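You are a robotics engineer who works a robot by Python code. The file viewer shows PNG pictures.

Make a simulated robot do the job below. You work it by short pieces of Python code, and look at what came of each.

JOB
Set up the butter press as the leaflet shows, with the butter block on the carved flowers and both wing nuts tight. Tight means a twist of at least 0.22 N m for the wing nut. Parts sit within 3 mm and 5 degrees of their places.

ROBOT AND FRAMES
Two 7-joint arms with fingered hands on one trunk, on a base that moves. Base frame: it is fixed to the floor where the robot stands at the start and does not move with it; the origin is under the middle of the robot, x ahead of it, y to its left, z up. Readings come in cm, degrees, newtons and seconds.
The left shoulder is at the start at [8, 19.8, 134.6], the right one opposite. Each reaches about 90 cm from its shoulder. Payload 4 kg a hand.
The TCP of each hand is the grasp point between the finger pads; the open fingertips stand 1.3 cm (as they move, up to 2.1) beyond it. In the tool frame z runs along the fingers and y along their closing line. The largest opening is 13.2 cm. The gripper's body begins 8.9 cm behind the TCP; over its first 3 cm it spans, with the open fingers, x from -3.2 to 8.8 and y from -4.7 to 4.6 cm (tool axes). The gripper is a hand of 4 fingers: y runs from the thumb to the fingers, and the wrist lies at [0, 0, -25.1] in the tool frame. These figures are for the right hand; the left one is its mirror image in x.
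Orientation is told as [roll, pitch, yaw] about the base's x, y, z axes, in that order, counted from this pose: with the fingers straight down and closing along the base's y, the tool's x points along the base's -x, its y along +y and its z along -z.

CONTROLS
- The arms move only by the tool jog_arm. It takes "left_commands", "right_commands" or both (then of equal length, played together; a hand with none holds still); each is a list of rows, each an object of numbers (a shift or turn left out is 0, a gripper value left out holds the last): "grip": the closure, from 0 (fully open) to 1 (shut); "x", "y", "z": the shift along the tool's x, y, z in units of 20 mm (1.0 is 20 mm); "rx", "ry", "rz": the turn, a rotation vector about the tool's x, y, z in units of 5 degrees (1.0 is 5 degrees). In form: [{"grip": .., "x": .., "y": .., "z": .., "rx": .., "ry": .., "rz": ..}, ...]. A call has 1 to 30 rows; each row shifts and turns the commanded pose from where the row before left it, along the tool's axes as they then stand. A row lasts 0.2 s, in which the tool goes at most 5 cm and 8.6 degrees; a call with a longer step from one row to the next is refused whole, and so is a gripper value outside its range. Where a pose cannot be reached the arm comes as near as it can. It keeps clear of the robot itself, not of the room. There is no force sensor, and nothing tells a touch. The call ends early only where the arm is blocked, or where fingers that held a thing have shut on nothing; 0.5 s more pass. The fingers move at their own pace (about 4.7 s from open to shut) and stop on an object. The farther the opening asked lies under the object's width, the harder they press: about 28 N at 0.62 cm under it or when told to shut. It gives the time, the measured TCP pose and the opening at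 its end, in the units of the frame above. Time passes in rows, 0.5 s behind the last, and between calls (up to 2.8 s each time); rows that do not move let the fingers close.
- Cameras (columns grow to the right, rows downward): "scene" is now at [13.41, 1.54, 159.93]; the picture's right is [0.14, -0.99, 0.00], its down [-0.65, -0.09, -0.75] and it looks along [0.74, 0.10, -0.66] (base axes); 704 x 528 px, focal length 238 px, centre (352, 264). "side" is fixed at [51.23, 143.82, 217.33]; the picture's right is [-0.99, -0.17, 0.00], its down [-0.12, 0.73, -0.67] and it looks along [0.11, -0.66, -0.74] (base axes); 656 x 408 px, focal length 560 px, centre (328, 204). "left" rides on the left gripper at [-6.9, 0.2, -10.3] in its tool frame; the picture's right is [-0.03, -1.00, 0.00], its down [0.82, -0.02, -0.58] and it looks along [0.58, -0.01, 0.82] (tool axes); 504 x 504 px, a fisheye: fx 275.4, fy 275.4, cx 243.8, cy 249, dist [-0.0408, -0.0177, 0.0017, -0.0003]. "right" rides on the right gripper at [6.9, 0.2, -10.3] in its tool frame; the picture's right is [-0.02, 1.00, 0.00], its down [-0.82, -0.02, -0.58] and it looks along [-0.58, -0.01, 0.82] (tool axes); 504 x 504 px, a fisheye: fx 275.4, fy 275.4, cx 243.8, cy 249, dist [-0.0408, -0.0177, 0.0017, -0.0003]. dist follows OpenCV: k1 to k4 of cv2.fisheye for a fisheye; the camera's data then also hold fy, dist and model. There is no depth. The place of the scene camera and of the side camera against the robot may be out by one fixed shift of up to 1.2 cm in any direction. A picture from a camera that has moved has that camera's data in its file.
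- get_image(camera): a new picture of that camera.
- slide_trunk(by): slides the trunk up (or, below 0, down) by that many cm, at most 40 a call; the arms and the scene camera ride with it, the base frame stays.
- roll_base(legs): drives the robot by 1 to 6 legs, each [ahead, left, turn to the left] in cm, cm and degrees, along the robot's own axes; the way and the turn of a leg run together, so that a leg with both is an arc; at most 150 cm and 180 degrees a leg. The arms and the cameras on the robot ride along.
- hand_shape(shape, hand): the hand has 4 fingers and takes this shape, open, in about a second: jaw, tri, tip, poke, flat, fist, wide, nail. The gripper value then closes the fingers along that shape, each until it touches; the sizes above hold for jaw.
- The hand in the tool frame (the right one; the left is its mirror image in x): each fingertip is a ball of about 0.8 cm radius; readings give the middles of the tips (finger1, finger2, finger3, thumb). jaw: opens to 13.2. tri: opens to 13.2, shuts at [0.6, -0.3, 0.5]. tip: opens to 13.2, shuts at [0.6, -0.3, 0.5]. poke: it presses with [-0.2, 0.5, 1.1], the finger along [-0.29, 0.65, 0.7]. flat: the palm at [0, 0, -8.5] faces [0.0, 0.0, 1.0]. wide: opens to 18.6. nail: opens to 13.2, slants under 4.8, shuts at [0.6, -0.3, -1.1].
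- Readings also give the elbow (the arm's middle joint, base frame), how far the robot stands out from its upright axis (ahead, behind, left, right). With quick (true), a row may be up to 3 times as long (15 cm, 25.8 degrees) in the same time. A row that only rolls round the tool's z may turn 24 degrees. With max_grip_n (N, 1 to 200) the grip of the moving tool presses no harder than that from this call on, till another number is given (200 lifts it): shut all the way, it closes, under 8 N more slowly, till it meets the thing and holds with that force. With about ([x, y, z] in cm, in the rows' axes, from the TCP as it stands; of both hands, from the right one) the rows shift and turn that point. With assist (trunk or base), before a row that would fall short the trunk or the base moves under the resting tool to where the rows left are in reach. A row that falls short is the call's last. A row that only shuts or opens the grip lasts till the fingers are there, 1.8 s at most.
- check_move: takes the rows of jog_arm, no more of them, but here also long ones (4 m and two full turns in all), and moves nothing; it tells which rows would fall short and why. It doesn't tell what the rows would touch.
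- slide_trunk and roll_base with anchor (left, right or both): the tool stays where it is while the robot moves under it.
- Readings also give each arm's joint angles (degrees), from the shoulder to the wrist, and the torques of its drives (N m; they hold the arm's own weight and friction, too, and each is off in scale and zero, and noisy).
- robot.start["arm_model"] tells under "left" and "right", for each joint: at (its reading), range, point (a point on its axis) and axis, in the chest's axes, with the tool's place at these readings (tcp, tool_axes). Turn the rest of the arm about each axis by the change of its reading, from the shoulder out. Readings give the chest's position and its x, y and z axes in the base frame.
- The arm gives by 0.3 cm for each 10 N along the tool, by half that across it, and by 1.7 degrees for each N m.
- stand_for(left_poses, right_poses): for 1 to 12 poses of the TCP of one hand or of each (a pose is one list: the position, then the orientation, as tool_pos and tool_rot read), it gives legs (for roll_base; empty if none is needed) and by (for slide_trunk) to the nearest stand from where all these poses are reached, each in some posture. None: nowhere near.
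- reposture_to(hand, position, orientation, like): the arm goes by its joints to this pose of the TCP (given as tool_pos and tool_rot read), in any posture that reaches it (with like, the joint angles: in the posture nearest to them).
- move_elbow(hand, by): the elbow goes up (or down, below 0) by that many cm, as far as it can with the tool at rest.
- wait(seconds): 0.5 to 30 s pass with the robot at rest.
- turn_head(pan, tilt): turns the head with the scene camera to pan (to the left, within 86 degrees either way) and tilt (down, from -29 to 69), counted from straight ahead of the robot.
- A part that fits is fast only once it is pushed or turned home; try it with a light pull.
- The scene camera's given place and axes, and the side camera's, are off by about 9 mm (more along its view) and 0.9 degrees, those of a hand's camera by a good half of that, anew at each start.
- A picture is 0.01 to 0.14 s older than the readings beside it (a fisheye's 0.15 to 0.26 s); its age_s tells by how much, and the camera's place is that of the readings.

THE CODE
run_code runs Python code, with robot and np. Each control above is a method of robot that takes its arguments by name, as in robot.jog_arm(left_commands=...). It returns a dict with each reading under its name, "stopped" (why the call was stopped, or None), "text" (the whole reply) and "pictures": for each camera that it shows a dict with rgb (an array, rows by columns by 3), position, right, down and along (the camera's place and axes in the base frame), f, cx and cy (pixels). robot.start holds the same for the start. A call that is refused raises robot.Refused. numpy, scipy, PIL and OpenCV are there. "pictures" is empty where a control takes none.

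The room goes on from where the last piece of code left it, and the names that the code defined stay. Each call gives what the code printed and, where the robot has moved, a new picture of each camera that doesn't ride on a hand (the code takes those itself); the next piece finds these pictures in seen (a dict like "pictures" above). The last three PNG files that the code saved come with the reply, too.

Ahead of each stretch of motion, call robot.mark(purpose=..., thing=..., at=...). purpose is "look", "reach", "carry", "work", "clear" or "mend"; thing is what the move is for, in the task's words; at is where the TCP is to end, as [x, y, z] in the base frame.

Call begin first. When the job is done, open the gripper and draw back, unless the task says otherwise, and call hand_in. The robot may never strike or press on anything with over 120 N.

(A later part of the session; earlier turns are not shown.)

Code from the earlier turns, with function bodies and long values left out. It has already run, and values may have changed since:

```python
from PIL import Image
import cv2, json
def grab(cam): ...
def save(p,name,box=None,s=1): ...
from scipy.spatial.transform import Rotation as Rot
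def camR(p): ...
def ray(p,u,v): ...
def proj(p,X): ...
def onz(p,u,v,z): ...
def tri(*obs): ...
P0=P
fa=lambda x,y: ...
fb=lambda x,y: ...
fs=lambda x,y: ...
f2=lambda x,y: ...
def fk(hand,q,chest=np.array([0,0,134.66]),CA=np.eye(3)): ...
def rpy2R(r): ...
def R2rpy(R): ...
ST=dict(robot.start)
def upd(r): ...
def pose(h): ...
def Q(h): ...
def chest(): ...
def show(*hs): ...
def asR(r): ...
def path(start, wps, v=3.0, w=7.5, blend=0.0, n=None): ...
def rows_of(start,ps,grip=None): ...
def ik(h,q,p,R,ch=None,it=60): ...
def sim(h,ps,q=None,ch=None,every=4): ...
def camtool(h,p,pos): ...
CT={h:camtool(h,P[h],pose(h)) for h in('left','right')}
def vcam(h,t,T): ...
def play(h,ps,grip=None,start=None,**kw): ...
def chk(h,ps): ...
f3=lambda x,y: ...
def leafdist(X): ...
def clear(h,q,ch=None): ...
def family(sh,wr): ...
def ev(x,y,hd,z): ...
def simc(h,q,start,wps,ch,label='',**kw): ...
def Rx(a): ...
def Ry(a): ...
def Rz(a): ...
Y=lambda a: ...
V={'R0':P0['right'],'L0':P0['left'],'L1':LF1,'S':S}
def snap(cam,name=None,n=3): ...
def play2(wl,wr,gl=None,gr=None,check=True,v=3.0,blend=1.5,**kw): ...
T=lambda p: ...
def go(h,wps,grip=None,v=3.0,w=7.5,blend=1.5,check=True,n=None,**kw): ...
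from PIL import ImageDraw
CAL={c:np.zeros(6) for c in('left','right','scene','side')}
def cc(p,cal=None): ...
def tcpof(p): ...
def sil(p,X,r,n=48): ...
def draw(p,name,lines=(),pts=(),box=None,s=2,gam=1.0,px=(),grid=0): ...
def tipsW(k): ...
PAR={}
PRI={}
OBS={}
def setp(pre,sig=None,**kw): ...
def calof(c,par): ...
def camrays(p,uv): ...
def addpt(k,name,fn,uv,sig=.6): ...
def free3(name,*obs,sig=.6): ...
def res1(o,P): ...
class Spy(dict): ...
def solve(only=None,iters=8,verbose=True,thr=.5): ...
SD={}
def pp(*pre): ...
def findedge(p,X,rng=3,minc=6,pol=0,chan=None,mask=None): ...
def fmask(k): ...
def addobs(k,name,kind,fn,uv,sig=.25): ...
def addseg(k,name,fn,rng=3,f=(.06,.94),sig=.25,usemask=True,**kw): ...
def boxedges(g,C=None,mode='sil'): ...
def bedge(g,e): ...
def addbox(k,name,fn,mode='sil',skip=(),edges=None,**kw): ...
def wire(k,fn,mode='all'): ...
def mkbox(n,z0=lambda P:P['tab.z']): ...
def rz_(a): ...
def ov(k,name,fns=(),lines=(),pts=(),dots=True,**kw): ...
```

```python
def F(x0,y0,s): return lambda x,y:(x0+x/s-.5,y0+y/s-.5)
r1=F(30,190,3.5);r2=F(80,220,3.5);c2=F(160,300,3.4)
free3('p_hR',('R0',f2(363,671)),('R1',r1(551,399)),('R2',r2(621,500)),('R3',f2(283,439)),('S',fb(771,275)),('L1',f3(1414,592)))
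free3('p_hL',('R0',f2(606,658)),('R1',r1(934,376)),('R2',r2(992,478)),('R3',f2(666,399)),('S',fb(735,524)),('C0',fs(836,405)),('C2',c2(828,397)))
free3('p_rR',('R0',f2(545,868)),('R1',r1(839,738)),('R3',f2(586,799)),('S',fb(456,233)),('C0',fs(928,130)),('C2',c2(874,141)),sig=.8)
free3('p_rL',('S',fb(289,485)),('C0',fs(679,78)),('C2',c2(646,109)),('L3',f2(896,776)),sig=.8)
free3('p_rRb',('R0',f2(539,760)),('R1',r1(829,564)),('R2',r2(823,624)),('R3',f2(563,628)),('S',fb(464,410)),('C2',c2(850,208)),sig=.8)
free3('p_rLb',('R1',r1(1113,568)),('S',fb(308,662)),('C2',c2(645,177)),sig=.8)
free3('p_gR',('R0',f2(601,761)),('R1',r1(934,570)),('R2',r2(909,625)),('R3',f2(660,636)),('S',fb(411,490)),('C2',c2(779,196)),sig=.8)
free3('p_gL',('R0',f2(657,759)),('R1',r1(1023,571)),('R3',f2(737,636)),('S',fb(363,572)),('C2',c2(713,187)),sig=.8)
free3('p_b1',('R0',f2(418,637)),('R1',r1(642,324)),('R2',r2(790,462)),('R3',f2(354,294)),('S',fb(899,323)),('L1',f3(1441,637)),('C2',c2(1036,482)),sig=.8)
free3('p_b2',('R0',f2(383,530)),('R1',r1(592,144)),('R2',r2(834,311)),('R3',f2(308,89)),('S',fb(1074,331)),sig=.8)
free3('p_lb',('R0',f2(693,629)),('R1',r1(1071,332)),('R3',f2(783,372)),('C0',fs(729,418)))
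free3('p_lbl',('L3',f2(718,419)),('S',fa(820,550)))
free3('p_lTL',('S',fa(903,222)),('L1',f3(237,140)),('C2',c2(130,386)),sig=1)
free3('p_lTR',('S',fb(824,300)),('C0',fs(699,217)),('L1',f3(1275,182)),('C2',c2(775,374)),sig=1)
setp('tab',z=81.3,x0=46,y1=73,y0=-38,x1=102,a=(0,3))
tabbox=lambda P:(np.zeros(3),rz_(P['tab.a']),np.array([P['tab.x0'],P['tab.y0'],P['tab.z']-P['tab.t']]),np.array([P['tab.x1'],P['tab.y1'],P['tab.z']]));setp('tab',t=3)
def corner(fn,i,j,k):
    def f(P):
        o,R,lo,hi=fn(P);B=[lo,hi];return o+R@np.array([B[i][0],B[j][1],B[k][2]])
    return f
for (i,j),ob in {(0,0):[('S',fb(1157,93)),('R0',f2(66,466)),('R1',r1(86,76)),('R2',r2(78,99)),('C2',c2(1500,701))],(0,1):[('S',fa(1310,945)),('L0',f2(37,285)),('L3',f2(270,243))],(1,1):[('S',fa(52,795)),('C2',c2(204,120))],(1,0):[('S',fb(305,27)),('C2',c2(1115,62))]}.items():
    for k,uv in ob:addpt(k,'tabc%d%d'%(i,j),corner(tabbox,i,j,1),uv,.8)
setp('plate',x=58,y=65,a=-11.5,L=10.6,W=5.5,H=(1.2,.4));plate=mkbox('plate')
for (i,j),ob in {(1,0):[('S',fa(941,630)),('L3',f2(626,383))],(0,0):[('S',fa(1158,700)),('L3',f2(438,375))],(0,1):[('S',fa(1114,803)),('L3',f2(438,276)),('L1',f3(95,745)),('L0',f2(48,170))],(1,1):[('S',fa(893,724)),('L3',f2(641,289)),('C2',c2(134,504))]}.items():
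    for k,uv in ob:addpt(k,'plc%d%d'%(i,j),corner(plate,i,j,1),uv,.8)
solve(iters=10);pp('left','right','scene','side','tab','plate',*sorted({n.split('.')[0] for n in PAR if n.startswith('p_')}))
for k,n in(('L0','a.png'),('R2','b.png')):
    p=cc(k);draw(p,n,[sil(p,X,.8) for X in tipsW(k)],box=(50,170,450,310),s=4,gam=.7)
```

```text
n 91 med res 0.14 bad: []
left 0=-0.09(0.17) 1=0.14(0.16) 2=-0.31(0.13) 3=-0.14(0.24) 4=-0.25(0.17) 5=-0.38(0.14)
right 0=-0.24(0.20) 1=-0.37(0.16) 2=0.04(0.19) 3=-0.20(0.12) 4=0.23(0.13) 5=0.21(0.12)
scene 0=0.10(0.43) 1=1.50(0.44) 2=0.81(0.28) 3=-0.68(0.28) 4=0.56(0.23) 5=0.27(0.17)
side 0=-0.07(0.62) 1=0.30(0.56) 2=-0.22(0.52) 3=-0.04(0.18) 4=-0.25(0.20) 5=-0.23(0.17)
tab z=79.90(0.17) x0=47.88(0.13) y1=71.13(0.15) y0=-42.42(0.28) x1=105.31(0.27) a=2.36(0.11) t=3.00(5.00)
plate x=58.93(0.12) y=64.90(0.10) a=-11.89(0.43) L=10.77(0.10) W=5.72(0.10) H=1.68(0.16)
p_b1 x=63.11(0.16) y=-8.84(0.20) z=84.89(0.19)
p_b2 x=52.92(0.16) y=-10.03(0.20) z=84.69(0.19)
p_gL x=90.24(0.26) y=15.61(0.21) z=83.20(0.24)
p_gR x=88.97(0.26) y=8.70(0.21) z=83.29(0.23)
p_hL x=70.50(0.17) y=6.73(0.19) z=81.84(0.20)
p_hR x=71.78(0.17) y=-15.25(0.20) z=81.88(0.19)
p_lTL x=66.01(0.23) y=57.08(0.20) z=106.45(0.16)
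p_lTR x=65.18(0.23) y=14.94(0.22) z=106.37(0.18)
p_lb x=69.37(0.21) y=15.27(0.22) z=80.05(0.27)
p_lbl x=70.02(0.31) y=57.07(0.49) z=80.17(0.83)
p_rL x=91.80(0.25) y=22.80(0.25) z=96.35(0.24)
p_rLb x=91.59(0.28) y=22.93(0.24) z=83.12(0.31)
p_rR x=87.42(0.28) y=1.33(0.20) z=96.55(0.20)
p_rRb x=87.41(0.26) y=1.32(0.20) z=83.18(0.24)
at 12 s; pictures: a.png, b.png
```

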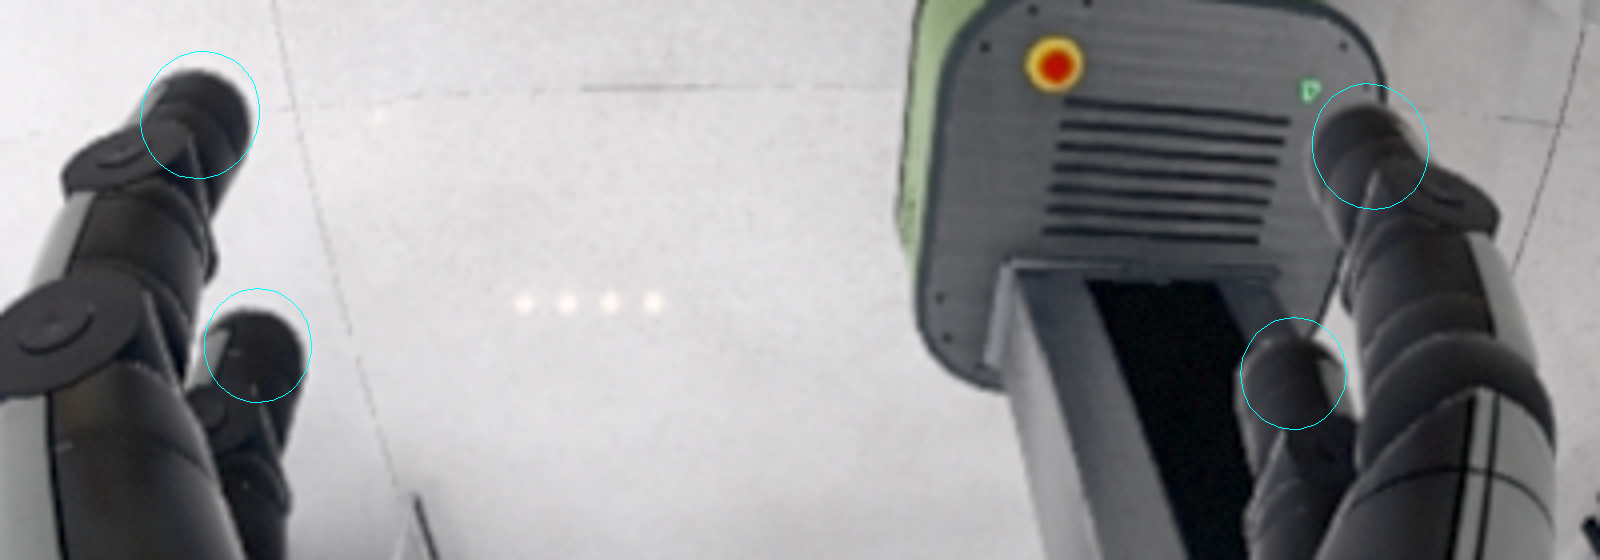

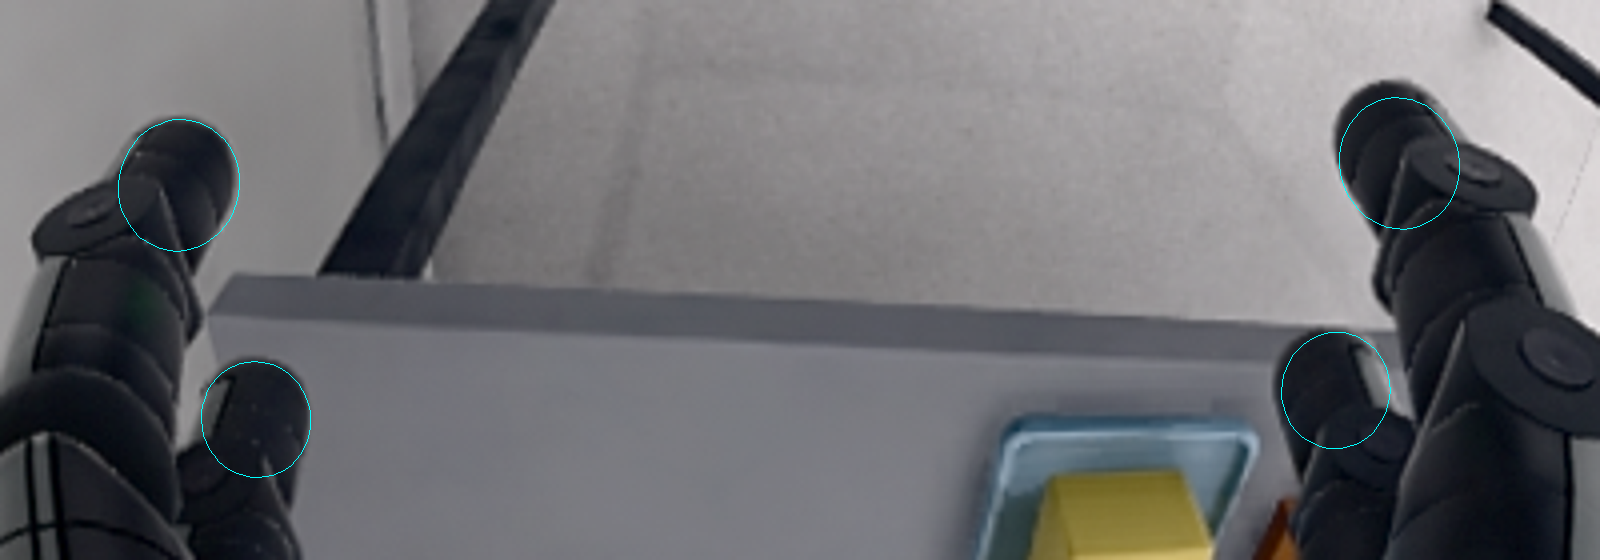

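```python
setp('tip',r=(.79,.03))
def addtips(k,tips,rng=6,sig=.5,arc=(200,345),which=range(4)):
    p=cc(k);t,R=tcpof(k)
    for i in which:
        X=R@np.array(tips[i])+t;c=sil(p,X,PAR['tip.r'],72);uv=proj(p,c);u0=proj(p,X)[0]
        inner=1 if u0[0]<p['cx'] else -1
        ang=np.degrees(np.arctan2(uv[:,1]-u0[1],inner*(uv[:,0]-u0[0])))%360
        ang=np.where(ang<90,ang+360,ang);m=(ang>arc[0])&(ang<arc[1]);o=np.argsort(ang[m])
        addobs(k,'tip%d'%i,'sph',lambda P,X=X:(X,P['tip.r']),findedge(p,c[m][o],rng),sig)
TN=np.array([[1.8,7.39,.5],[-1.8,7.39,.5],[-1.8,-7.39,.5],[1.8,-7.39,.5]])
addtips('L0',TN*[-1,1,1],arc=(262,370));addtips('R2',TN,arc=(262,370))
solve()
setp('bar',x=71.14,y=-4.26,a=93.3,L=25,W=3,H=2);bar=mkbox('bar')
setp('base',x=89.55,y=12.1,a=79,L=28,W=16,H=2.8);base=mkbox('base')
for (i,j),ob in {(0,0):[('S',fb(361,353)),('R3',f2(505,686)),('R1',r1(767,613))],(0,1):[('S',fb(610,416)),('R2',r2(843,570))],(1,1):[('S',fb(425,745)),('R1',r1(1190,500))],(1,0):[('S',fb(159,672)),('R1',r1(1100,618))]}.items():
    for k,uv in ob:addpt(k,'bsc%d%d'%(i,j),corner(base,i,j,1),uv,.8)
setp('but',x=57.6,y=-6.8,a=6.5,L=10.3,W=5.2,H=4.5,z0=(.4,.15));but=mkbox('but',lambda P:P['tab.z']+P['but.z0'])
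for (i,j),ob in {(1,0):[('R3',f2(354,294)),('R1',r1(642,324))],(0,0):[('R3',f2(308,89)),('R1',r1(592,144))],(0,1):[('R3',f2(428,58)),('R2',r2(956,304))]}.items():
    for k,uv in ob:addpt(k,'btc%d%d'%(i,j),corner(but,i,j,1),uv,1.)
solve()
for rng in(3,2):
    for k in('R0','R1','R3','R2'):
        addbox(k,'bar',bar,rng=rng,mode='all');addbox(k,'base',base,rng=rng);addbox(k,'but',but,rng=rng)
    for k in('L3','S'):addbox(k,'plate',plate,rng=rng)
    for k in('S','C2'):addbox(k,'base',base,rng=rng)
    addbox('L3','tab',tabbox,edges=[(1,0,1)],f=(.7,.99),rng=rng);addbox('L0','tab',tabbox,edges=[(1,0,1)],f=(.3,.99),rng=rng);addbox('L0','tab',tabbox,edges=[(0,1,1)],f=(.01,.2),rng=rng)
    for k in('R0','R1','R2'):addbox(k,'tab',tabbox,edges=[(1,0,1),(1,0,0)],f=(.02,.6),rng=rng)
    solve()
pp('left','right','scene','side','tab','tip','plate','bar','base','but')
ov('L3','a.png',[plate,tabbox],lines=[sil(cc('L3'),X,.8) for X in tipsW('L3')],box=(60,60,440,300),s=4)
ov('R3','b.png',[bar,base,but],lines=[sil(cc('R3'),X,.8) for X in tipsW('R3')],box=(60,0,440,380),s=3.5,gam=.7)
```

```text
n 99 med res 0.15 bad: [(('L1', 'plc01'), 0.5), (('L0', 'tip1'), 0.6), (('L0', 'tip2'), 1.4), (('R2', 'tip0'), 0.7)]
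n 114 med res 0.15 bad: [(('L1', 'plc01'), 0.5), (('L0', 'tip1'), 0.6), (('L0', 'tip2'), 1.4), (('R2', 'tip0'), 0.8)]
n 213 med res 0.22 bad: [(('S', 'tabc01'), 0.6), (('L0', 'tabc01'), 1.0), (('L3', 'tabc01'), 0.8), (('S', 'tabc11'), 0.9), (('L3', 'plc01'), 0.8), (('L1', 'plc01'), 1.0), (('L0', 'plc01'), 0.8), (('L3', 'plc11'), 0.7), (('L0', 'tip0'), 0.5), (('L0', 'tip1'), 1.6), (('L0', 'tip2'), 1.2), (('L0', 'tip3'), 1.0), (('R2', 'tip0'), 0.6), (('R2', 'tip2'), 0.5), (('R1', 'bsc11'), 0.5), (('R1', 'btc00'), 0.5), (('R0', 'bar(2, 0, 1)'), 0.7), (('R0', 'base(0, 1, 0)'), 2.0), (('R1', 'bar(2, 0, 1)'), 0.6), (('R1', 'base(0, 1, 0)'), 0.5), (('R3', 'base(2, 0, 0)'), 1.5), (('R3', 'but(1, 1, 1)'), 1.9), (('R2', 'bar(2, 0, 0)'), 0.8), (('R2', 'base(0, 1, 0)'), 1.7), (('R2', 'base(1, 0, 0)'), 1.8), (('R2', 'base(2, 0, 0)'), 0.6), (('R2', 'but(0, 0, 0)'), 1.0), (('R2', 'but(0, 1, 1)'), 0.6), (('R2', 'but(1, 0, 0)'), 0.5), (('L3', 'plate(2, 1, 1)'), 1.3), (('S', 'plate(0, 1, 0)'), 0.8), (('L3', 'tab(1, 0, 1)'), 0.5), (('R0', 'tab(1, 0, 1)'), 0.6)]
n 214 med res 0.22 bad: [(('S', 'tabc01'), 0.6), (('L0', 'tabc01'), 1.0), (('L3', 'tabc01'), 0.8), (('S', 'tabc11'), 1.0), (('L3', 'plc01'), 0.8), (('L1', 'plc01'), 1.2), (('L0', 'plc01'), 1.1), (('L3', 'plc11'), 0.5), (('L0', 'tip0'), 0.5), (('L0', 'tip1'), 1.6), (('L0', 'tip2'), 1.1), (('L0', 'tip3'), 1.1), (('R2', 'tip0'), 0.6), (('R2', 'tip2'), 0.5), (('R1', 'bsc11'), 0.5), (('R3', 'btc10'), 0.7), (('R1', 'btc00'), 0.6), (('R0', 'bar(2, 0, 1)'), 0.5), (('R0', 'but(1, 0, 0)'), 0.5), (('R3', 'but(1, 0, 1)'), 0.5), (('R2', 'bar(1, 0, 1)'), 0.6), (('R2', 'bar(2, 0, 0)'), 0.5), (('R2', 'base(0, 1, 0)'), 0.7), (('R2', 'base(1, 0, 0)'), 1.6), (('R2', 'base(2, 0, 0)'), 0.6), (('R2', 'but(0, 0, 0)'), 0.8), (('R2', 'but(1, 0, 0)'), 0.6),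 (('R2', 'but(2, 0, 1)'), 0.6), (('L3', 'plate(2, 1, 1)'), 0.9), (('S', 'plate(0, 1, 0)'), 0.6), (('L3', 'tab(1, 0, 1)'), 0.5), (('R0', 'tab(1, 0, 1)'), 0.6)]
left 0=0.05(0.04) 1=-0.23(0.05) 2=-0.43(0.05) 3=-0.64(0.12) 4=-0.63(0.07) 5=-0.61(0.06)
right 0=-0.18(0.02) 1=-0.22(0.03) 2=0.08(0.04) 3=-0.07(0.03) 4=0.32(0.03) 5=0.25(0.03)
scene 0=-0.06(0.39) 1=1.53(0.40) 2=0.96(0.21) 3=-0.53(0.25) 4=0.53(0.22) 5=0.24(0.16)
side 0=0.22(0.46) 1=-0.23(0.44) 2=-1.70(0.28) 3=-0.23(0.14) 4=-0.40(0.15) 5=-0.44(0.12)
tab z=80.14(0.05) x0=47.68(0.03) y1=71.23(0.07) y0=-42.09(0.11) x1=105.59(0.19) a=2.40(0.03) t=2.74(0.05)
tip r=0.80(0.02)
plate x=58.85(0.03) y=64.89(0.04) a=-11.48(0.20) L=10.86(0.04) W=5.58(0.04) H=1.17(0.09)
bar x=71.22(0.03) y=-4.14(0.02) a=93.72(0.10) L=25.55(0.02) W=3.22(0.03) H=1.75(0.03)
base x=89.89(0.04) y=12.25(0.03) a=79.37(0.10) L=27.95(0.05) W=15.85(0.06) H=2.66(0.04)
but x=57.71(0.03) y=-6.73(0.02) a=6.93(0.10) L=9.99(0.04) W=5.28(0.01) H=4.45(0.04) z0=0.46(0.04)
at 12 s; pictures: a.png, b.png
```

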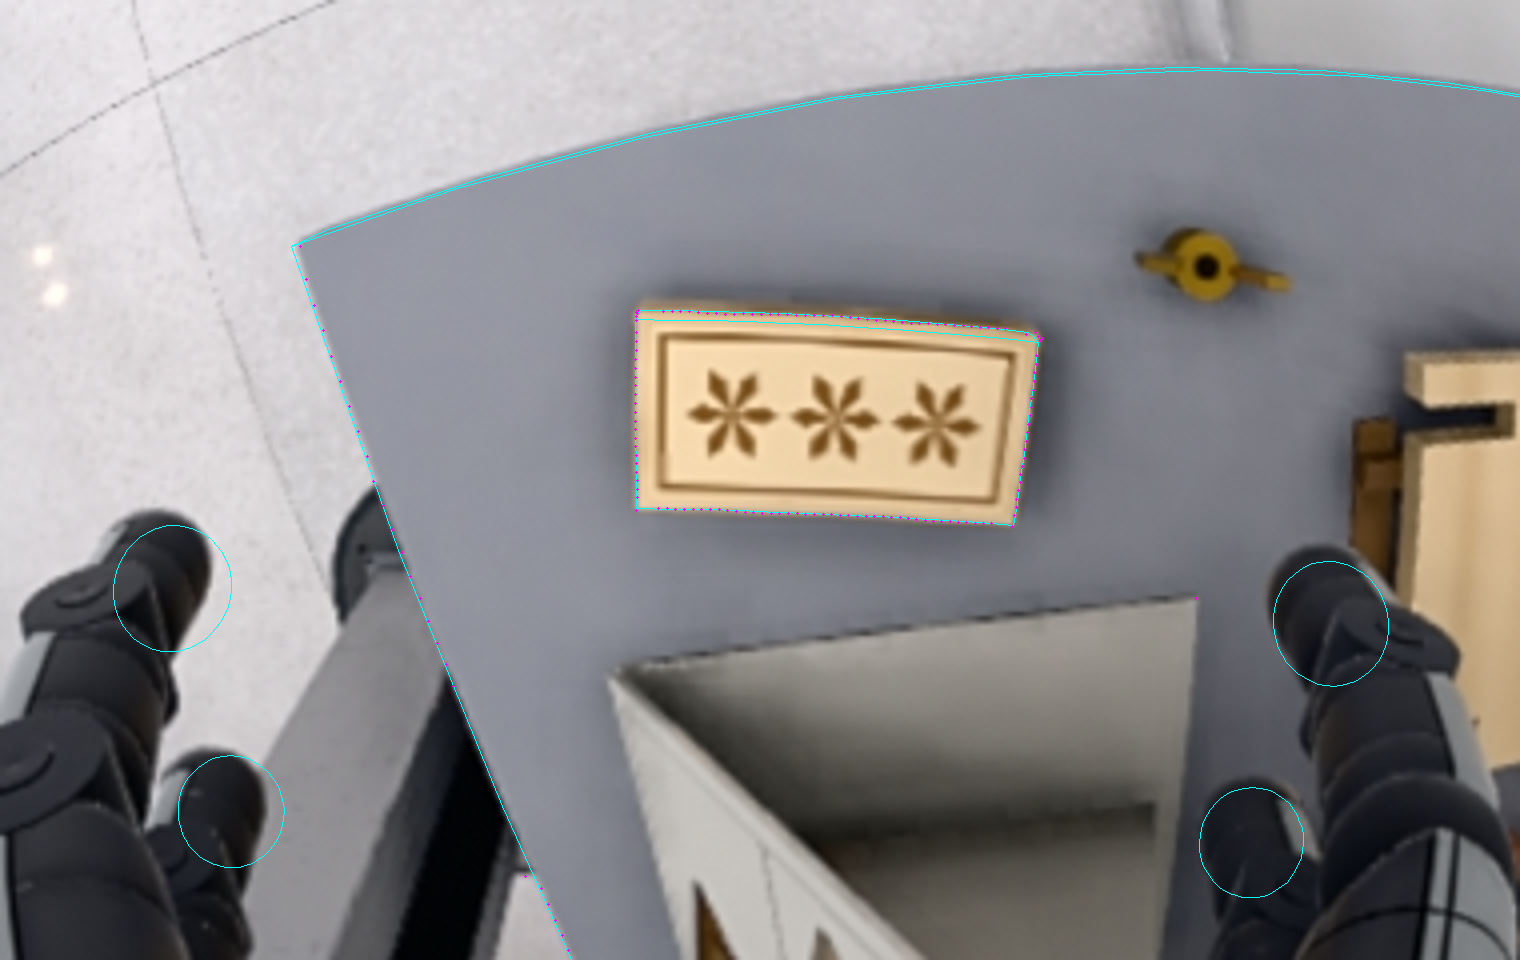

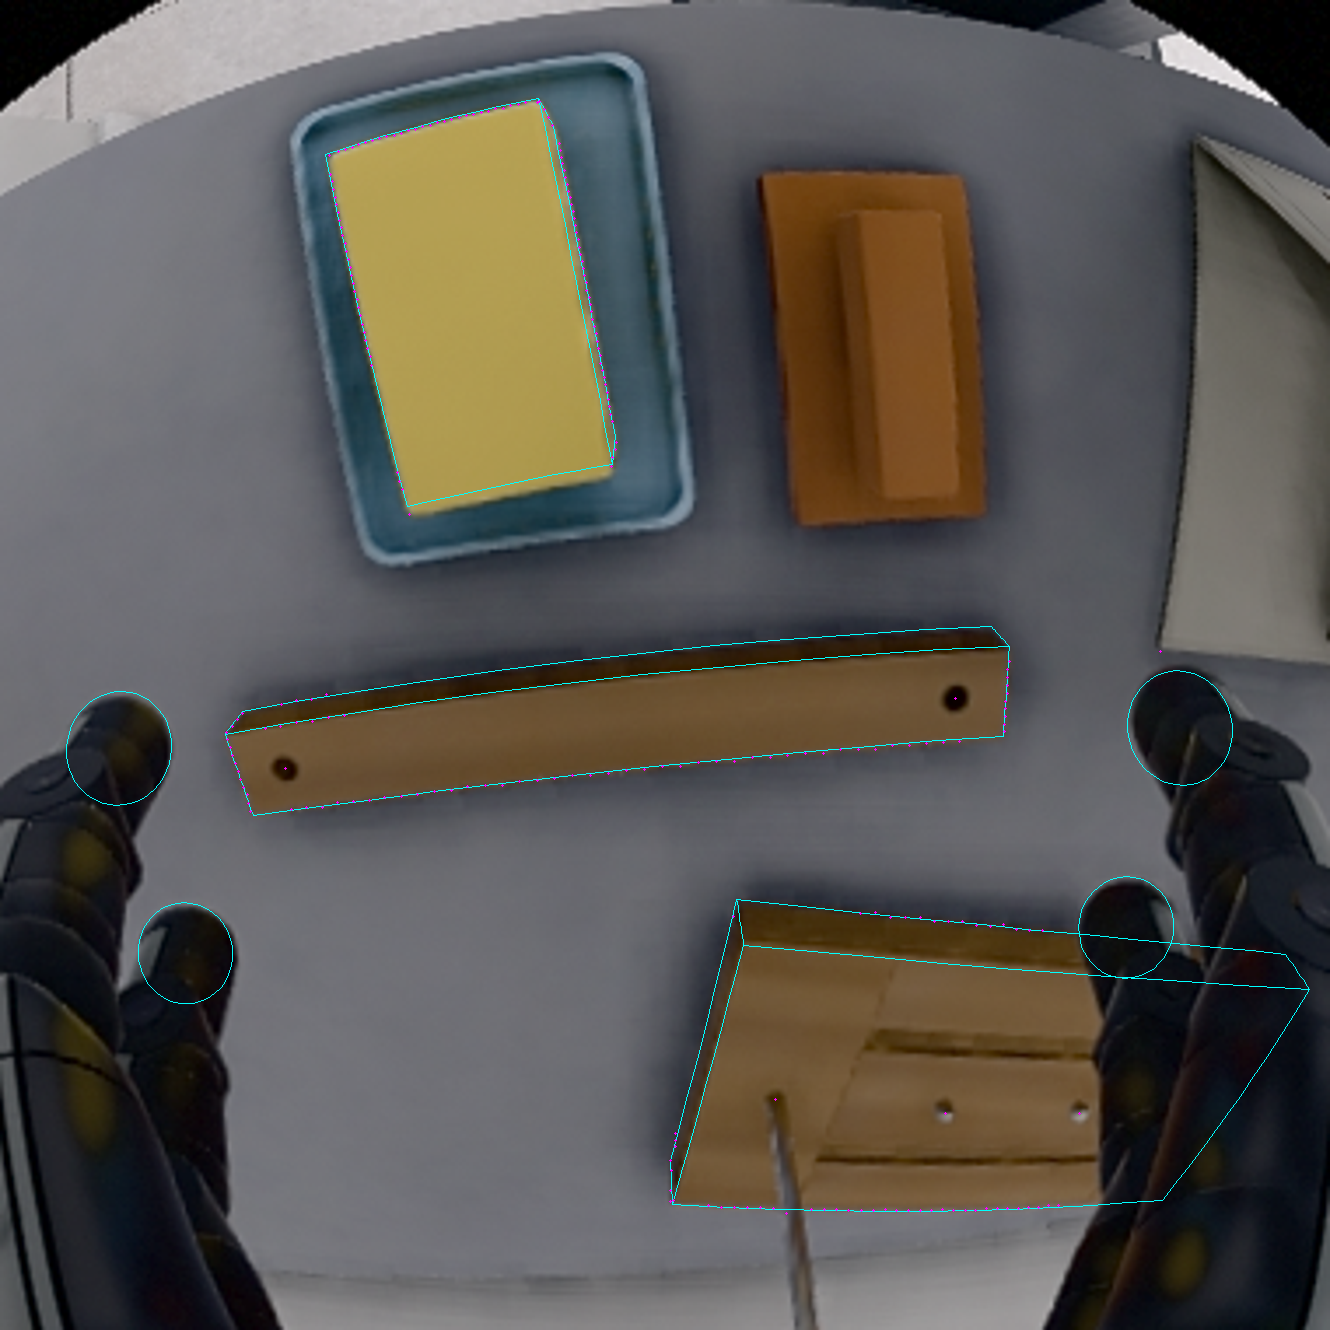

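```python
def tcpof(p):
    p=V[p] if isinstance(p,str) else p
    R=Rot.from_matrix(camR(p)@CT[p['cam']][1].T).as_matrix();return p['position']-R@CT[p['cam']][0],R
def fmask(k):
    p=V[k]
    if p['cam'] not in('left','right'): return None
    if 'mask2' not in p:
        c=cc(k);t,R=tcpof(k);g=np.zeros((504,504),np.uint8);g2=g.copy()
        for tp in p['tips']:
            b=np.array([np.sign(tp[0])*1.8,np.sign(tp[1])*3.,-8.])
            for f in np.linspace(0,1,12):
                X=R@(tp+f*(b-tp))+t
                cv2.fillPoly(g,[proj(c,sil(c,X,1.+1.3*min(1,f*2.5))).round().astype(np.int32)],1)
                cv2.fillPoly(g2,[proj(c,sil(c,X,.8)).round().astype(np.int32)],1)
        a=cv2.GaussianBlur(p['rgb'],(0,0),1).astype(int);m=((a.max(2)<55)&(a[...,0]-a[...,2]<12)).astype(np.uint8)*g
        m=cv2.morphologyEx(m,cv2.MORPH_OPEN,np.ones((7,7),np.uint8))|g2;m[(410 if p['cam']=='left' else 438):]=1
        p['mask2']=cv2.dilate(m,np.ones((9,9),np.uint8))
    return p['mask2']
for k in list(OBS):
    if k[1].startswith(('tip','plate(')): del OBS[k]
solve(verbose=False)
for it in range(3):
    addtips('L0',TN*[-1,1,1],arc=(262,370),rng=7);addtips('R2',TN,arc=(262,370));solve(verbose=False,iters=5)
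PAR['plate.H']=1.8
for k in('L3',):addbox(k,'plate',plate,rng=1.5,mode='all',minc=4)
for k in('R0','R1','R3','R2'):
    addbox(k,'bar',bar,rng=2,mode='all');addbox(k,'base',base,rng=2);addbox(k,'but',but,rng=3)
solve(thr=.7)
pp('left','right','scene','side','tab','tip','plate','bar','base','but')
ov('L3','a.png',[plate,tabbox],lines=[sil(cc('L3'),X,.8) for X in tipsW('L3')],box=(60,60,440,300),s=4)
ov('L0','b.png',[plate,tabbox],lines=[sil(cc('L0'),X,.8) for X in tipsW('L0')],box=(0,30,504,300),s=3)
```

```text
n 207 med res 0.23 bad: [(('L0', 'tabc01'), 1.1), (('L3', 'tabc01'), 1.5), (('R3', 'base(2, 0, 0)'), 0.7), (('R2', 'base(1, 0, 0)'), 1.5), (('R2', 'but(0, 0, 0)'), 0.8), (('L0', 'tip0'), 1.2), (('L0', 'tip1'), 4.3), (('L0', 'tip2'), 2.1), (('L0', 'tip3'), 4.1), (('R2', 'tip0'), 1.0)]
left 0=-0.58(0.04) 1=0.10(0.06) 2=-0.45(0.06) 3=-0.46(0.13) 4=-0.06(0.07) 5=-0.52(0.07)
right 0=-0.15(0.02) 1=-0.28(0.03) 2=0.13(0.04) 3=-0.10(0.03) 4=0.31(0.03) 5=0.21(0.03)
scene 0=0.18(0.39) 1=1.64(0.41) 2=0.93(0.21) 3=-0.50(0.26) 4=0.34(0.22) 5=0.21(0.16)
side 0=0.84(0.52) 1=-0.07(0.50) 2=-0.98(0.36) 3=-0.18(0.15) 4=-0.58(0.16) 5=-0.52(0.13)
tab z=80.09(0.05) x0=47.61(0.03) y1=71.29(0.08) y0=-42.25(0.11) x1=105.57(0.20) a=2.60(0.03) t=2.69(0.04)
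tip r=0.79(0.02)
plate x=58.54(0.04) y=64.96(0.04) a=-11.45(0.19) L=10.76(0.04) W=5.76(0.03) H=1.63(0.08)
bar x=71.23(0.03) y=-4.12(0.02) a=93.50(0.07) L=25.55(0.02) W=3.20(0.02) H=1.72(0.03)
base x=89.87(0.04) y=12.27(0.04) a=79.50(0.12) L=27.87(0.06) W=15.86(0.06) H=2.64(0.04)
but x=57.71(0.03) y=-6.71(0.02) a=7.00(0.10) L=9.99(0.04) W=5.28(0.01) H=4.45(0.04) z0=0.44(0.04)
at 12 s; pictures: a.png, b.png
```

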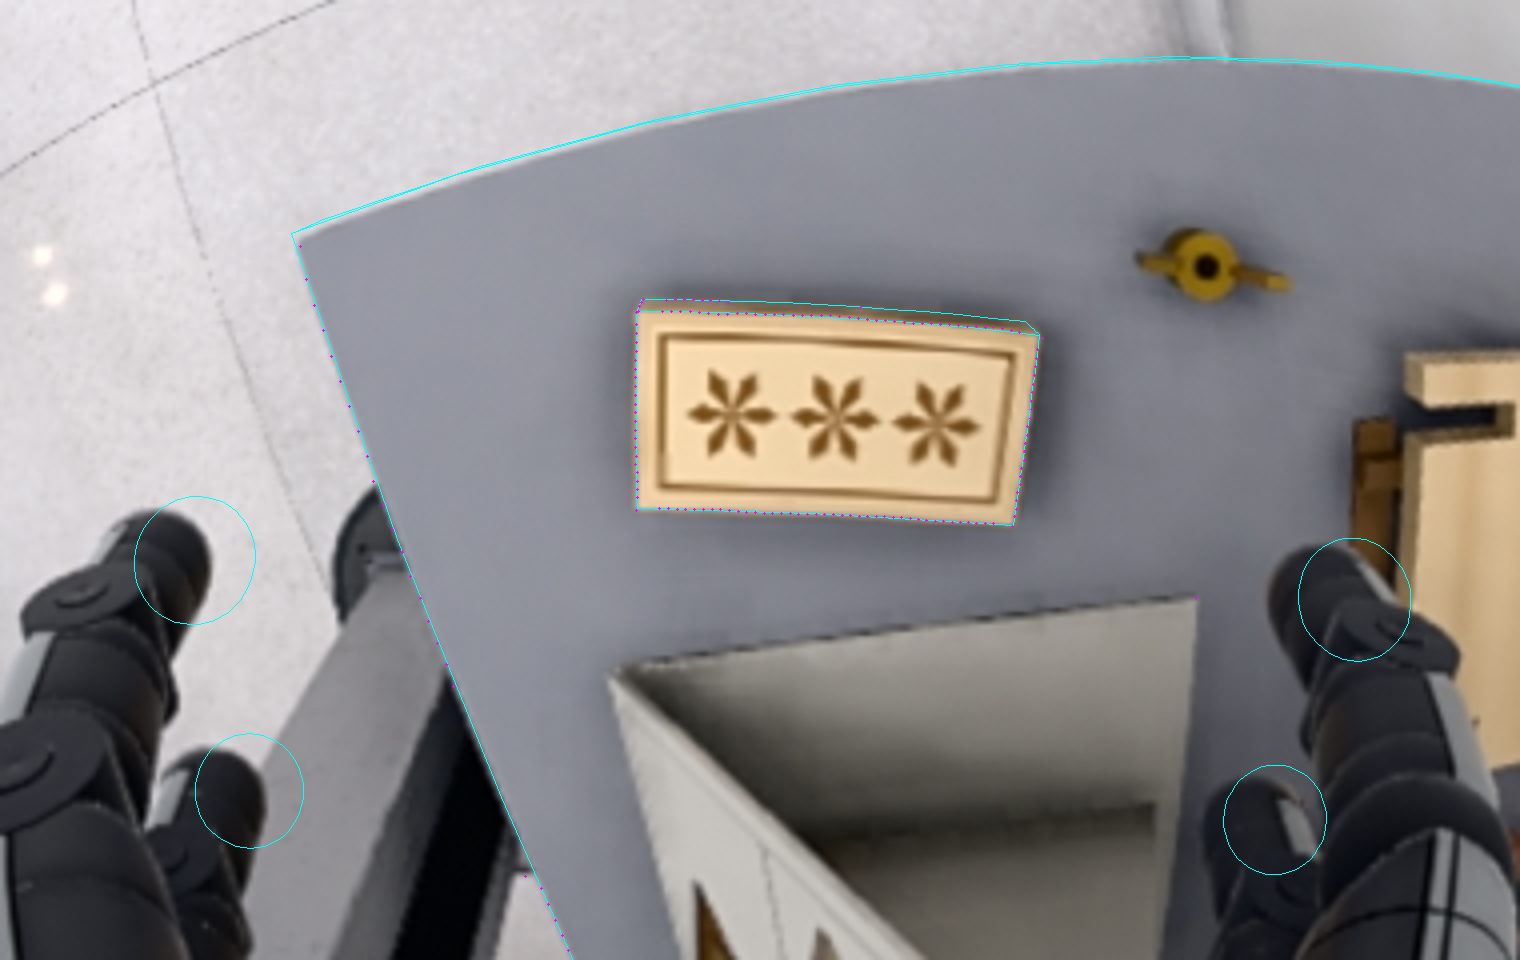

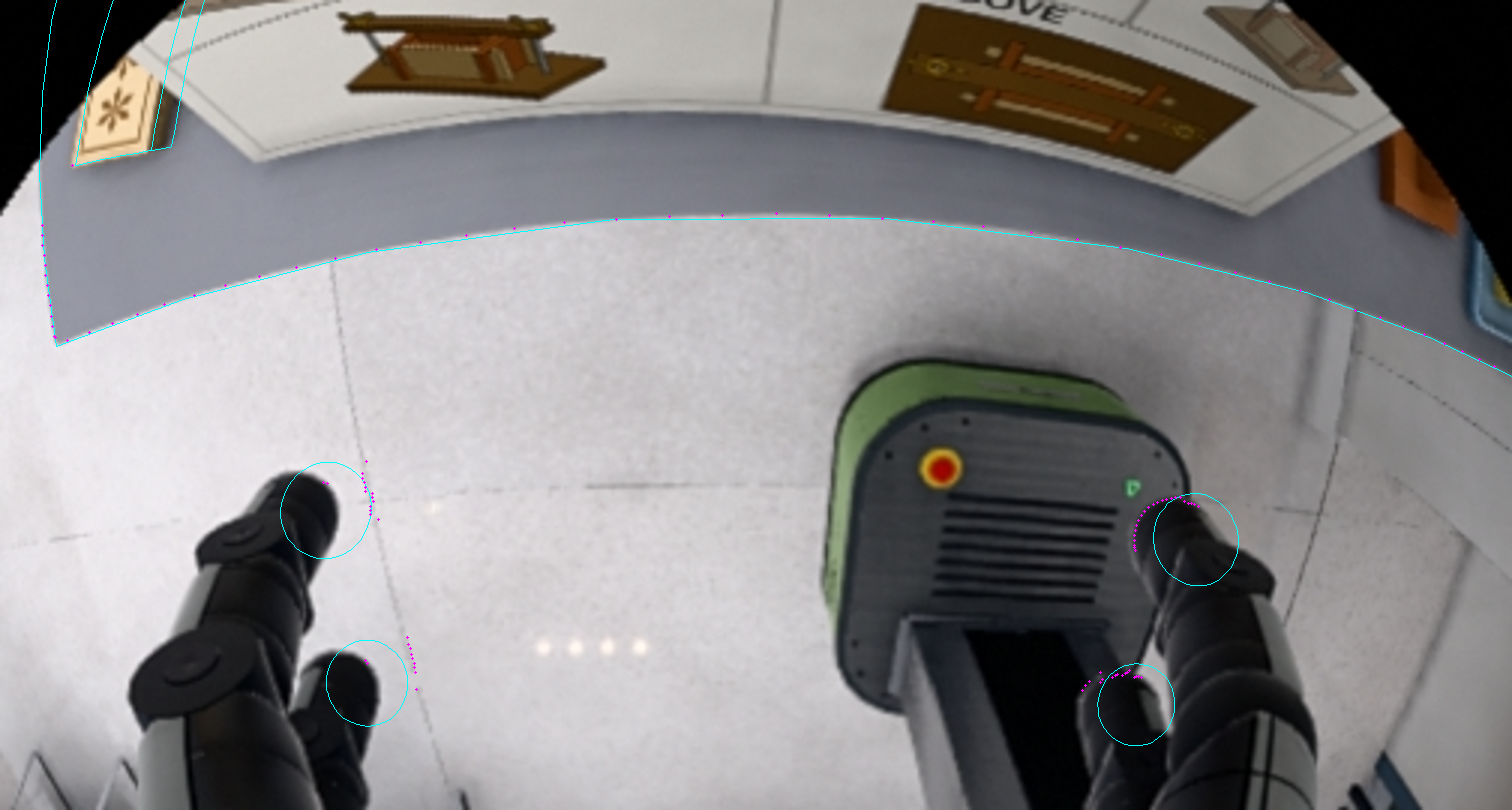

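```python
keep=dict(OBS);OBS.clear()
for i in range(6):PAR['left.%d'%i]=0.
CAL['left']=np.zeros(6)
TL=TN*[-1,1,1]
for rng in(5,3,2):
    addtips('L0',TL,arc=(275,365),rng=rng,which=[0,1],sig=.3);addtips('L1',TL,arc=(275,365),rng=rng,which=[0,3],sig=.3);addtips('L3',TL,arc=(275,365),rng=rng,sig=.3);solve(['left'],verbose=False,iters=5)
solve(['left']);pp('left')
for k,o in keep.items():
    if not(k[0]=='L0' and k[1].startswith('tip')): OBS[k]=o
solve(thr=.7)
pp('left','right','scene','side','tab','tip','plate','bar','base','but')
for k,o in OBS.items():
    if k[0][0]=='L': print(k,np.median(res1(o,PAR)).round(2) if o['kind']!='pt' else (proj(cc(k[0]),o['fn'](PAR))-o['uv']))
ov('L3','a.png',[plate,tabbox],lines=[sil(cc('L3'),X,.8) for X in tipsW('L3')],box=(60,60,440,300),s=4)
```

```text
n 8 med res 0.20 bad: []
left 0=0.01(0.06) 1=0.17(0.04) 2=-0.29(0.01) 3=0.45(0.19) 4=-0.22(0.21) 5=-0.34(0.07)
n 211 med res 0.24 bad: [(('L0', 'tabc01'), 1.1), (('L3', 'tabc01'), 0.8), (('R3', 'btc10'), 0.7), (('R2', 'base(1, 0, 0)'), 1.4), (('R2', 'but(0, 0, 0)'), 0.8), (('R2', 'tip0'), 0.8)]
left 0=0.17(0.02) 1=0.10(0.03) 2=-0.32(0.03) 3=0.09(0.08) 4=-0.70(0.07) 5=-0.53(0.04)
right 0=-0.17(0.02) 1=-0.24(0.02) 2=0.18(0.04) 3=-0.07(0.03) 4=0.37(0.03) 5=0.28(0.03)
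scene 0=0.19(0.39) 1=1.51(0.41) 2=1.19(0.21) 3=-0.58(0.26) 4=0.40(0.22) 5=0.36(0.16)
side 0=0.13(0.52) 1=-0.04(0.49) 2=-0.88(0.36) 3=-0.19(0.15) 4=-0.41(0.16) 5=-0.37(0.13)
tab z=80.02(0.05) x0=47.73(0.02) y1=71.41(0.07) y0=-41.98(0.11) x1=105.63(0.20) a=2.36(0.03) t=2.72(0.05)
tip r=0.78(0.02)
plate x=58.96(0.02) y=65.12(0.04) a=-11.72(0.18) L=10.71(0.04) W=5.72(0.03) H=1.62(0.08)
bar x=71.30(0.03) y=-4.10(0.02) a=93.44(0.07) L=25.57(0.02) W=3.20(0.02) H=1.74(0.03)
base x=89.97(0.04) y=12.27(0.04) a=79.36(0.12) L=27.85(0.06) W=15.85(0.06) H=2.66(0.04)
but x=57.75(0.03) y=-6.69(0.02) a=6.97(0.10) L=9.99(0.04) W=5.28(0.01) H=4.45(0.05) z0=0.48(0.04)
('L0', 'tip0') 0.2
('L0', 'tip1') -0.33
('L1', 'tip0') -0.19
('L1', 'tip3') 0.19
('L3', 'tip0') 0.25
('L3', 'tip1') -0.38
('L3', 'tip2') -0.33
('L3', 'tip3') 0.17
('L1', 'p_hR') [[0.19 1.05]]
('L3', 'p_rL') [[0.83 0.81]]
('L1', 'p_b1') [[0.24 0.32]]
('L3', 'p_lbl') [[0.05 0.17]]
('L1', 'p_lTL') [[0.17 0.18]]
('L1', 'p_lTR') [[-0.67 -0.36]]
('L0', 'tabc01') [[0.16 3.08]]
('L3', 'tabc01') [[-1.91 -0.81]]
('L3', 'plc10') [[0.39 0.03]]
('L3', 'plc00') [[ 0.25 -0.38]]
('L3', 'plc01') [[ 0.08 -0.16]]
('L1', 'plc01') [[-0.22  0.63]]
('L0', 'plc01') [[-0.06  0.96]]
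('L3', 'plc11') [[-0.68 -0.73]]
('L3', 'tab(1, 0, 1)') 0.67
('L0', 'tab(1, 0, 1)') -0.26
('L0', 'tab(0, 1, 1)') -0.04
('L3', 'plate(0, 0, 1)') -0.02
('L3', 'plate(0, 1, 0)') -0.04
('L3', 'plate(0, 1, 1)') -0.09
('L3', 'plate(1, 0, 1)') -0.21
('L3', 'plate(1, 1, 1)') -0.02
('L3', 'plate(2, 0, 1)') -0.17
at 12 s; pictures: a.png
```

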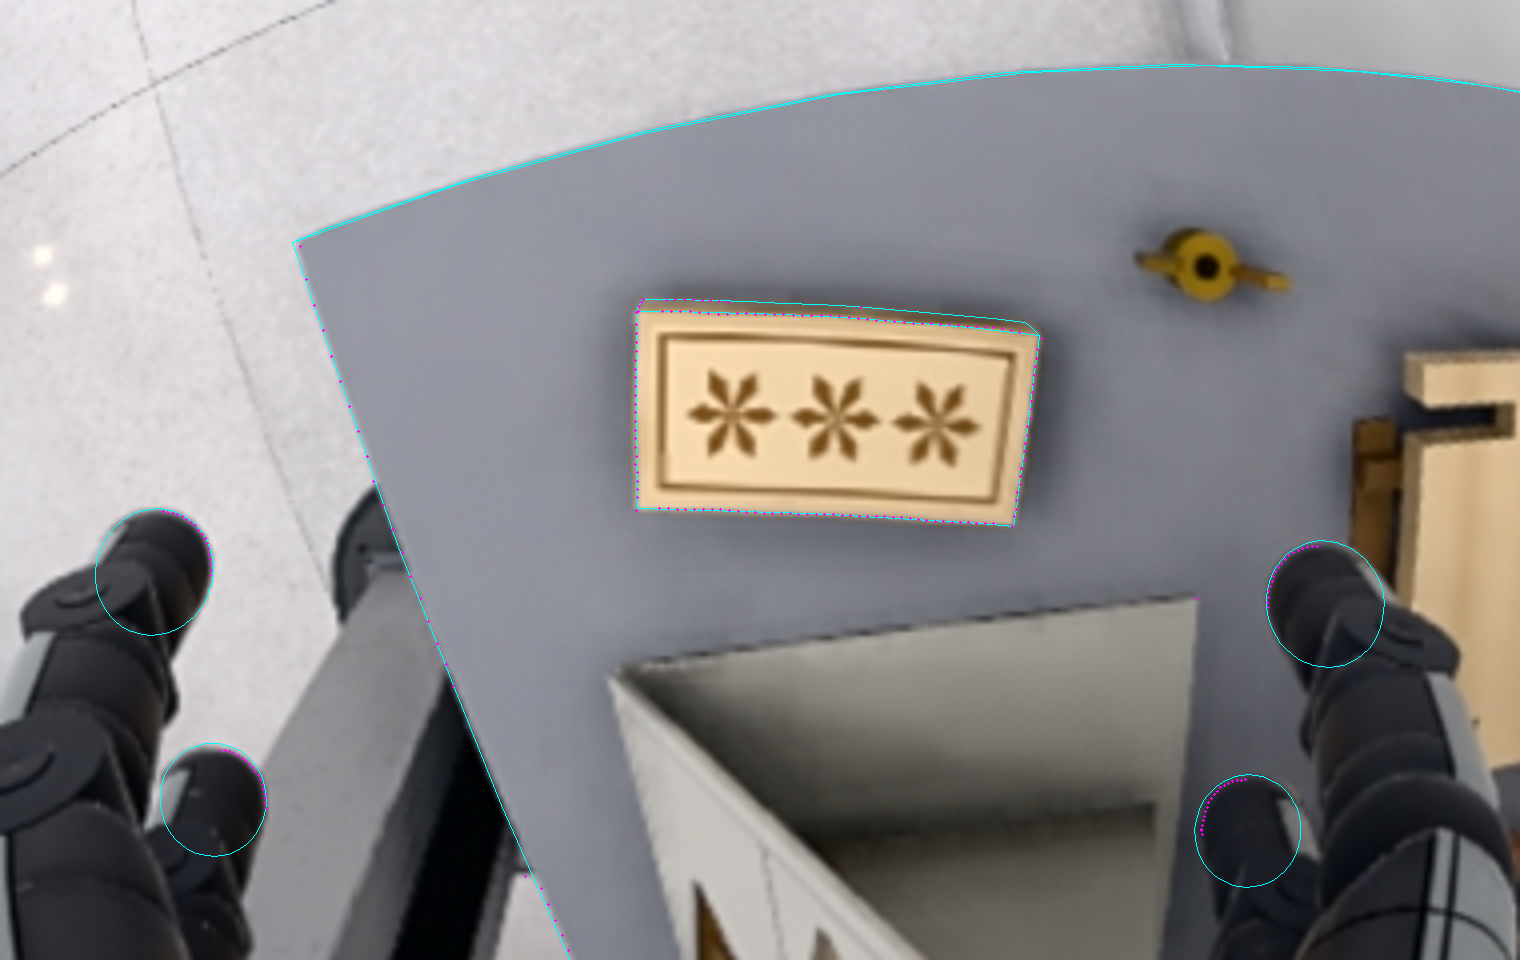

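```python
def leafdist(X):
    X=np.atleast_2d(X);a=np.array([51,80.]);b=np.array([65.6,106.5]);d=b-a
    t=np.clip((X[...,[0,2]]-a)@d/(d@d),0,1);e=X[...,[0,2]]-(a+t[...,None]*d)
    dy=np.maximum(0,np.maximum(14.9-X[...,1],X[...,1]-57.3))
    return np.sqrt((e**2).sum(-1)+dy**2)
def rpose(h): return np.array(ST[h+'_tool_pos'],float),rpy2R(ST[h+'_tool_rot'])
_PC={};DIFF={'left':[],'right':[]}
def pose(h):
    if _PC.get(h,(None,))[0]!=ST['t']:
        p=grab(h);p['cam']=h;_PC[h]=(ST['t'],tcpof(p));t,R=_PC[h][1];a,b=rpose(h)
        DIFF[h].append(np.r_[R.T@(a-t),np.degrees(Rot.from_matrix(R.T@b).as_rotvec())])
    return _PC[h][1][0].copy(),_PC[h][1][1].copy()
def pre(h,wps,**kw): return simc(h,Q(h),pose(h),wps,chest(),h,**kw)
G=lambda w:1-w/13.2
pre('left',[([58.96,65.12,88],Y(78.3)),([58.96,65.12,81.6],Y(78.3))])
robot.mark(purpose='reach',thing='carved plate',at=[58.96,65.12,81.8])
go('left',[([58.96,65.12,87],Y(78.3))],grip=G(12.0));show('left')
snap('left','L4');ov('L4','a.png',[plate],lines=[sil(cc('L4'),X,.8) for X in tipsW('L4')],box=(0,0,504,340),s=3)
```

```text
left         7 q [  69.  -36.   43.   77.   32. -103.  141.] maxerr 0.00 minclear 2.3 end 2.3 el [ 44.  39. 113.]
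left err [-0.06 -0.06 -0.02] [-0.03  0.2  -0.02]
left [59.0, 65.16, 86.88] [0.3, 0.1, 78.3] w 11.88 q [68.8, -42.4, 53.8, 80.7, 36.8, -112.6, 145.7] el [43.07, 38.69, 114.98] 
   tq [0.08, 2.17, 9.43, 6.6, -0.04, 0.1, -0.13] tips [[-1.83, 6.78, 0.63], [1.75, 6.8, 0.62], [1.76, -6.71, 0.63], [-1.83, -6.83, 0.55]]
t 13.5 chest [34.73, 24.43, 142.78] base [34.82, 24.39, -9.6]
at 13 s; pictures: scene, side, a.png
```

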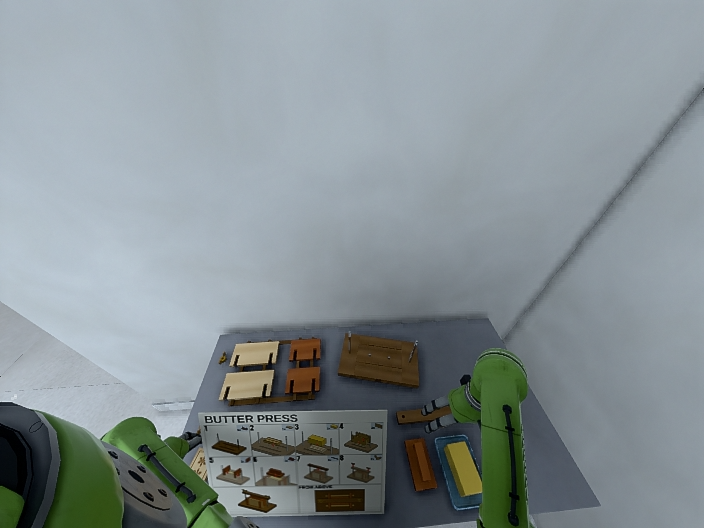

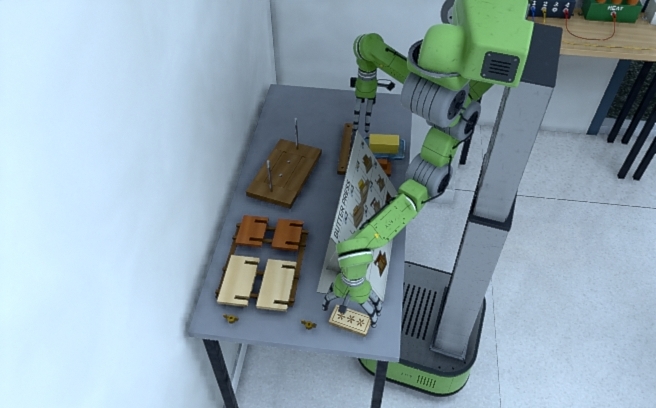

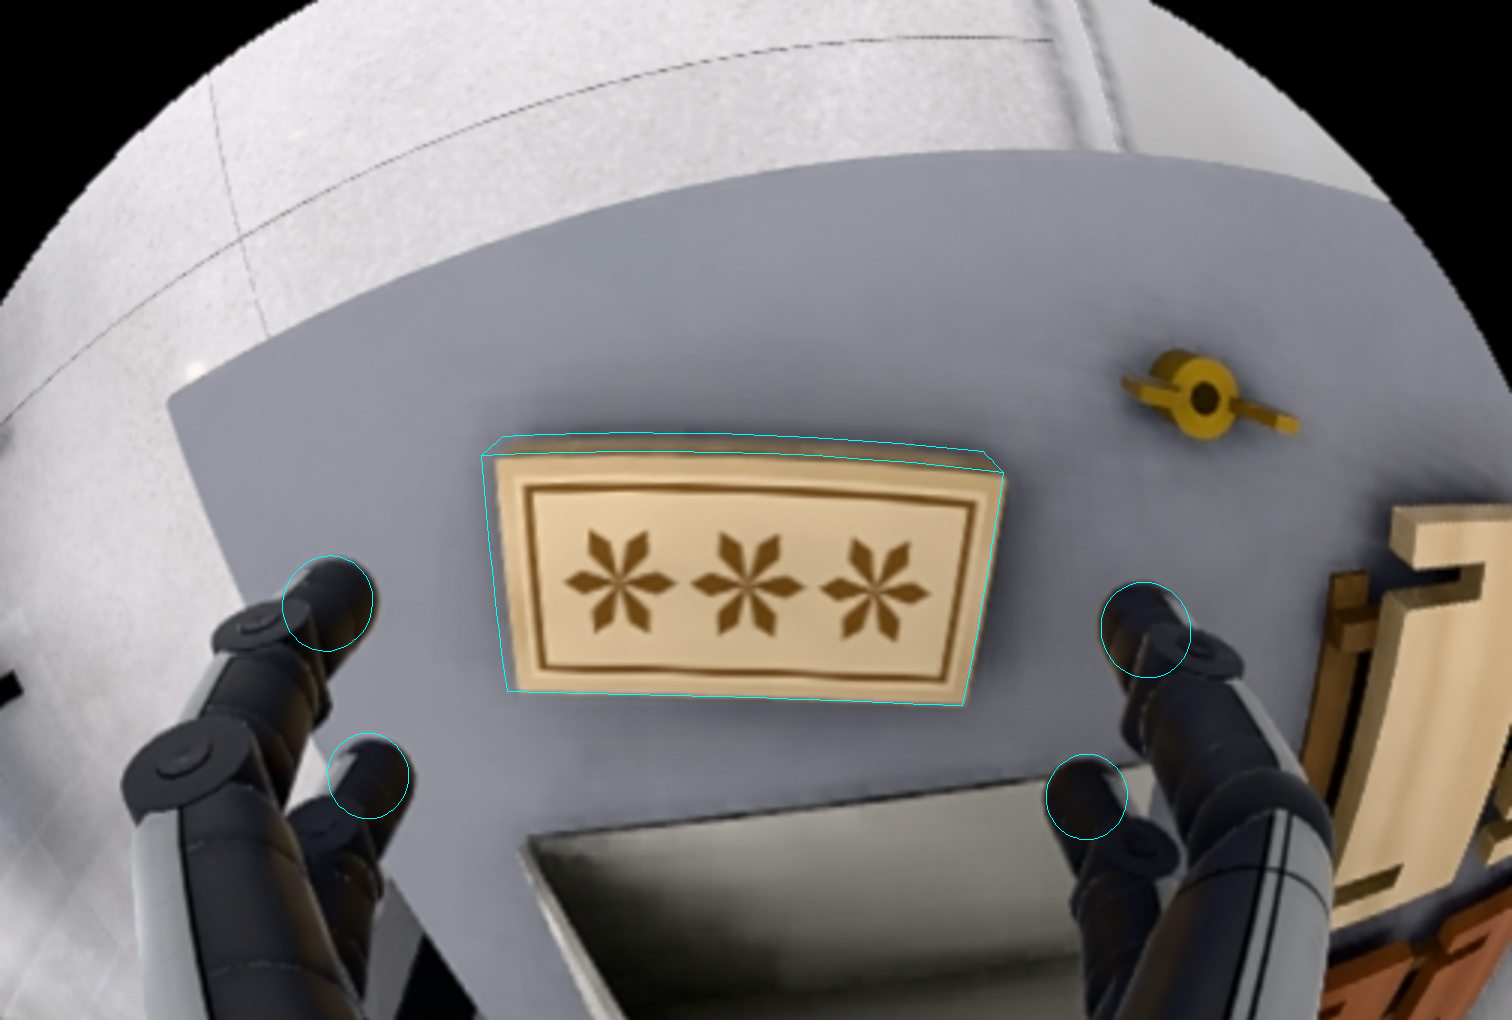

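```python
p=snap('left','L4b');print(p['position'],V['L4']['position'],p['along'],V['L4']['along'],p['age_s'],np.abs(p['rgb'].astype(int)-V['L4']['rgb']).mean())
ov('L4b','a.png',[plate],lines=[sil(cc('L4b'),X,.8) for X in tipsW('L4b')],box=(0,0,504,340),s=3)
```

```text
[60.18 71.98 97.35] [60.18 71.98 97.35] [-0.1  -0.57 -0.81] [-0.1  -0.57 -0.81] 0.235 0.5094994016124968
at 13 s; pictures: a.png
```

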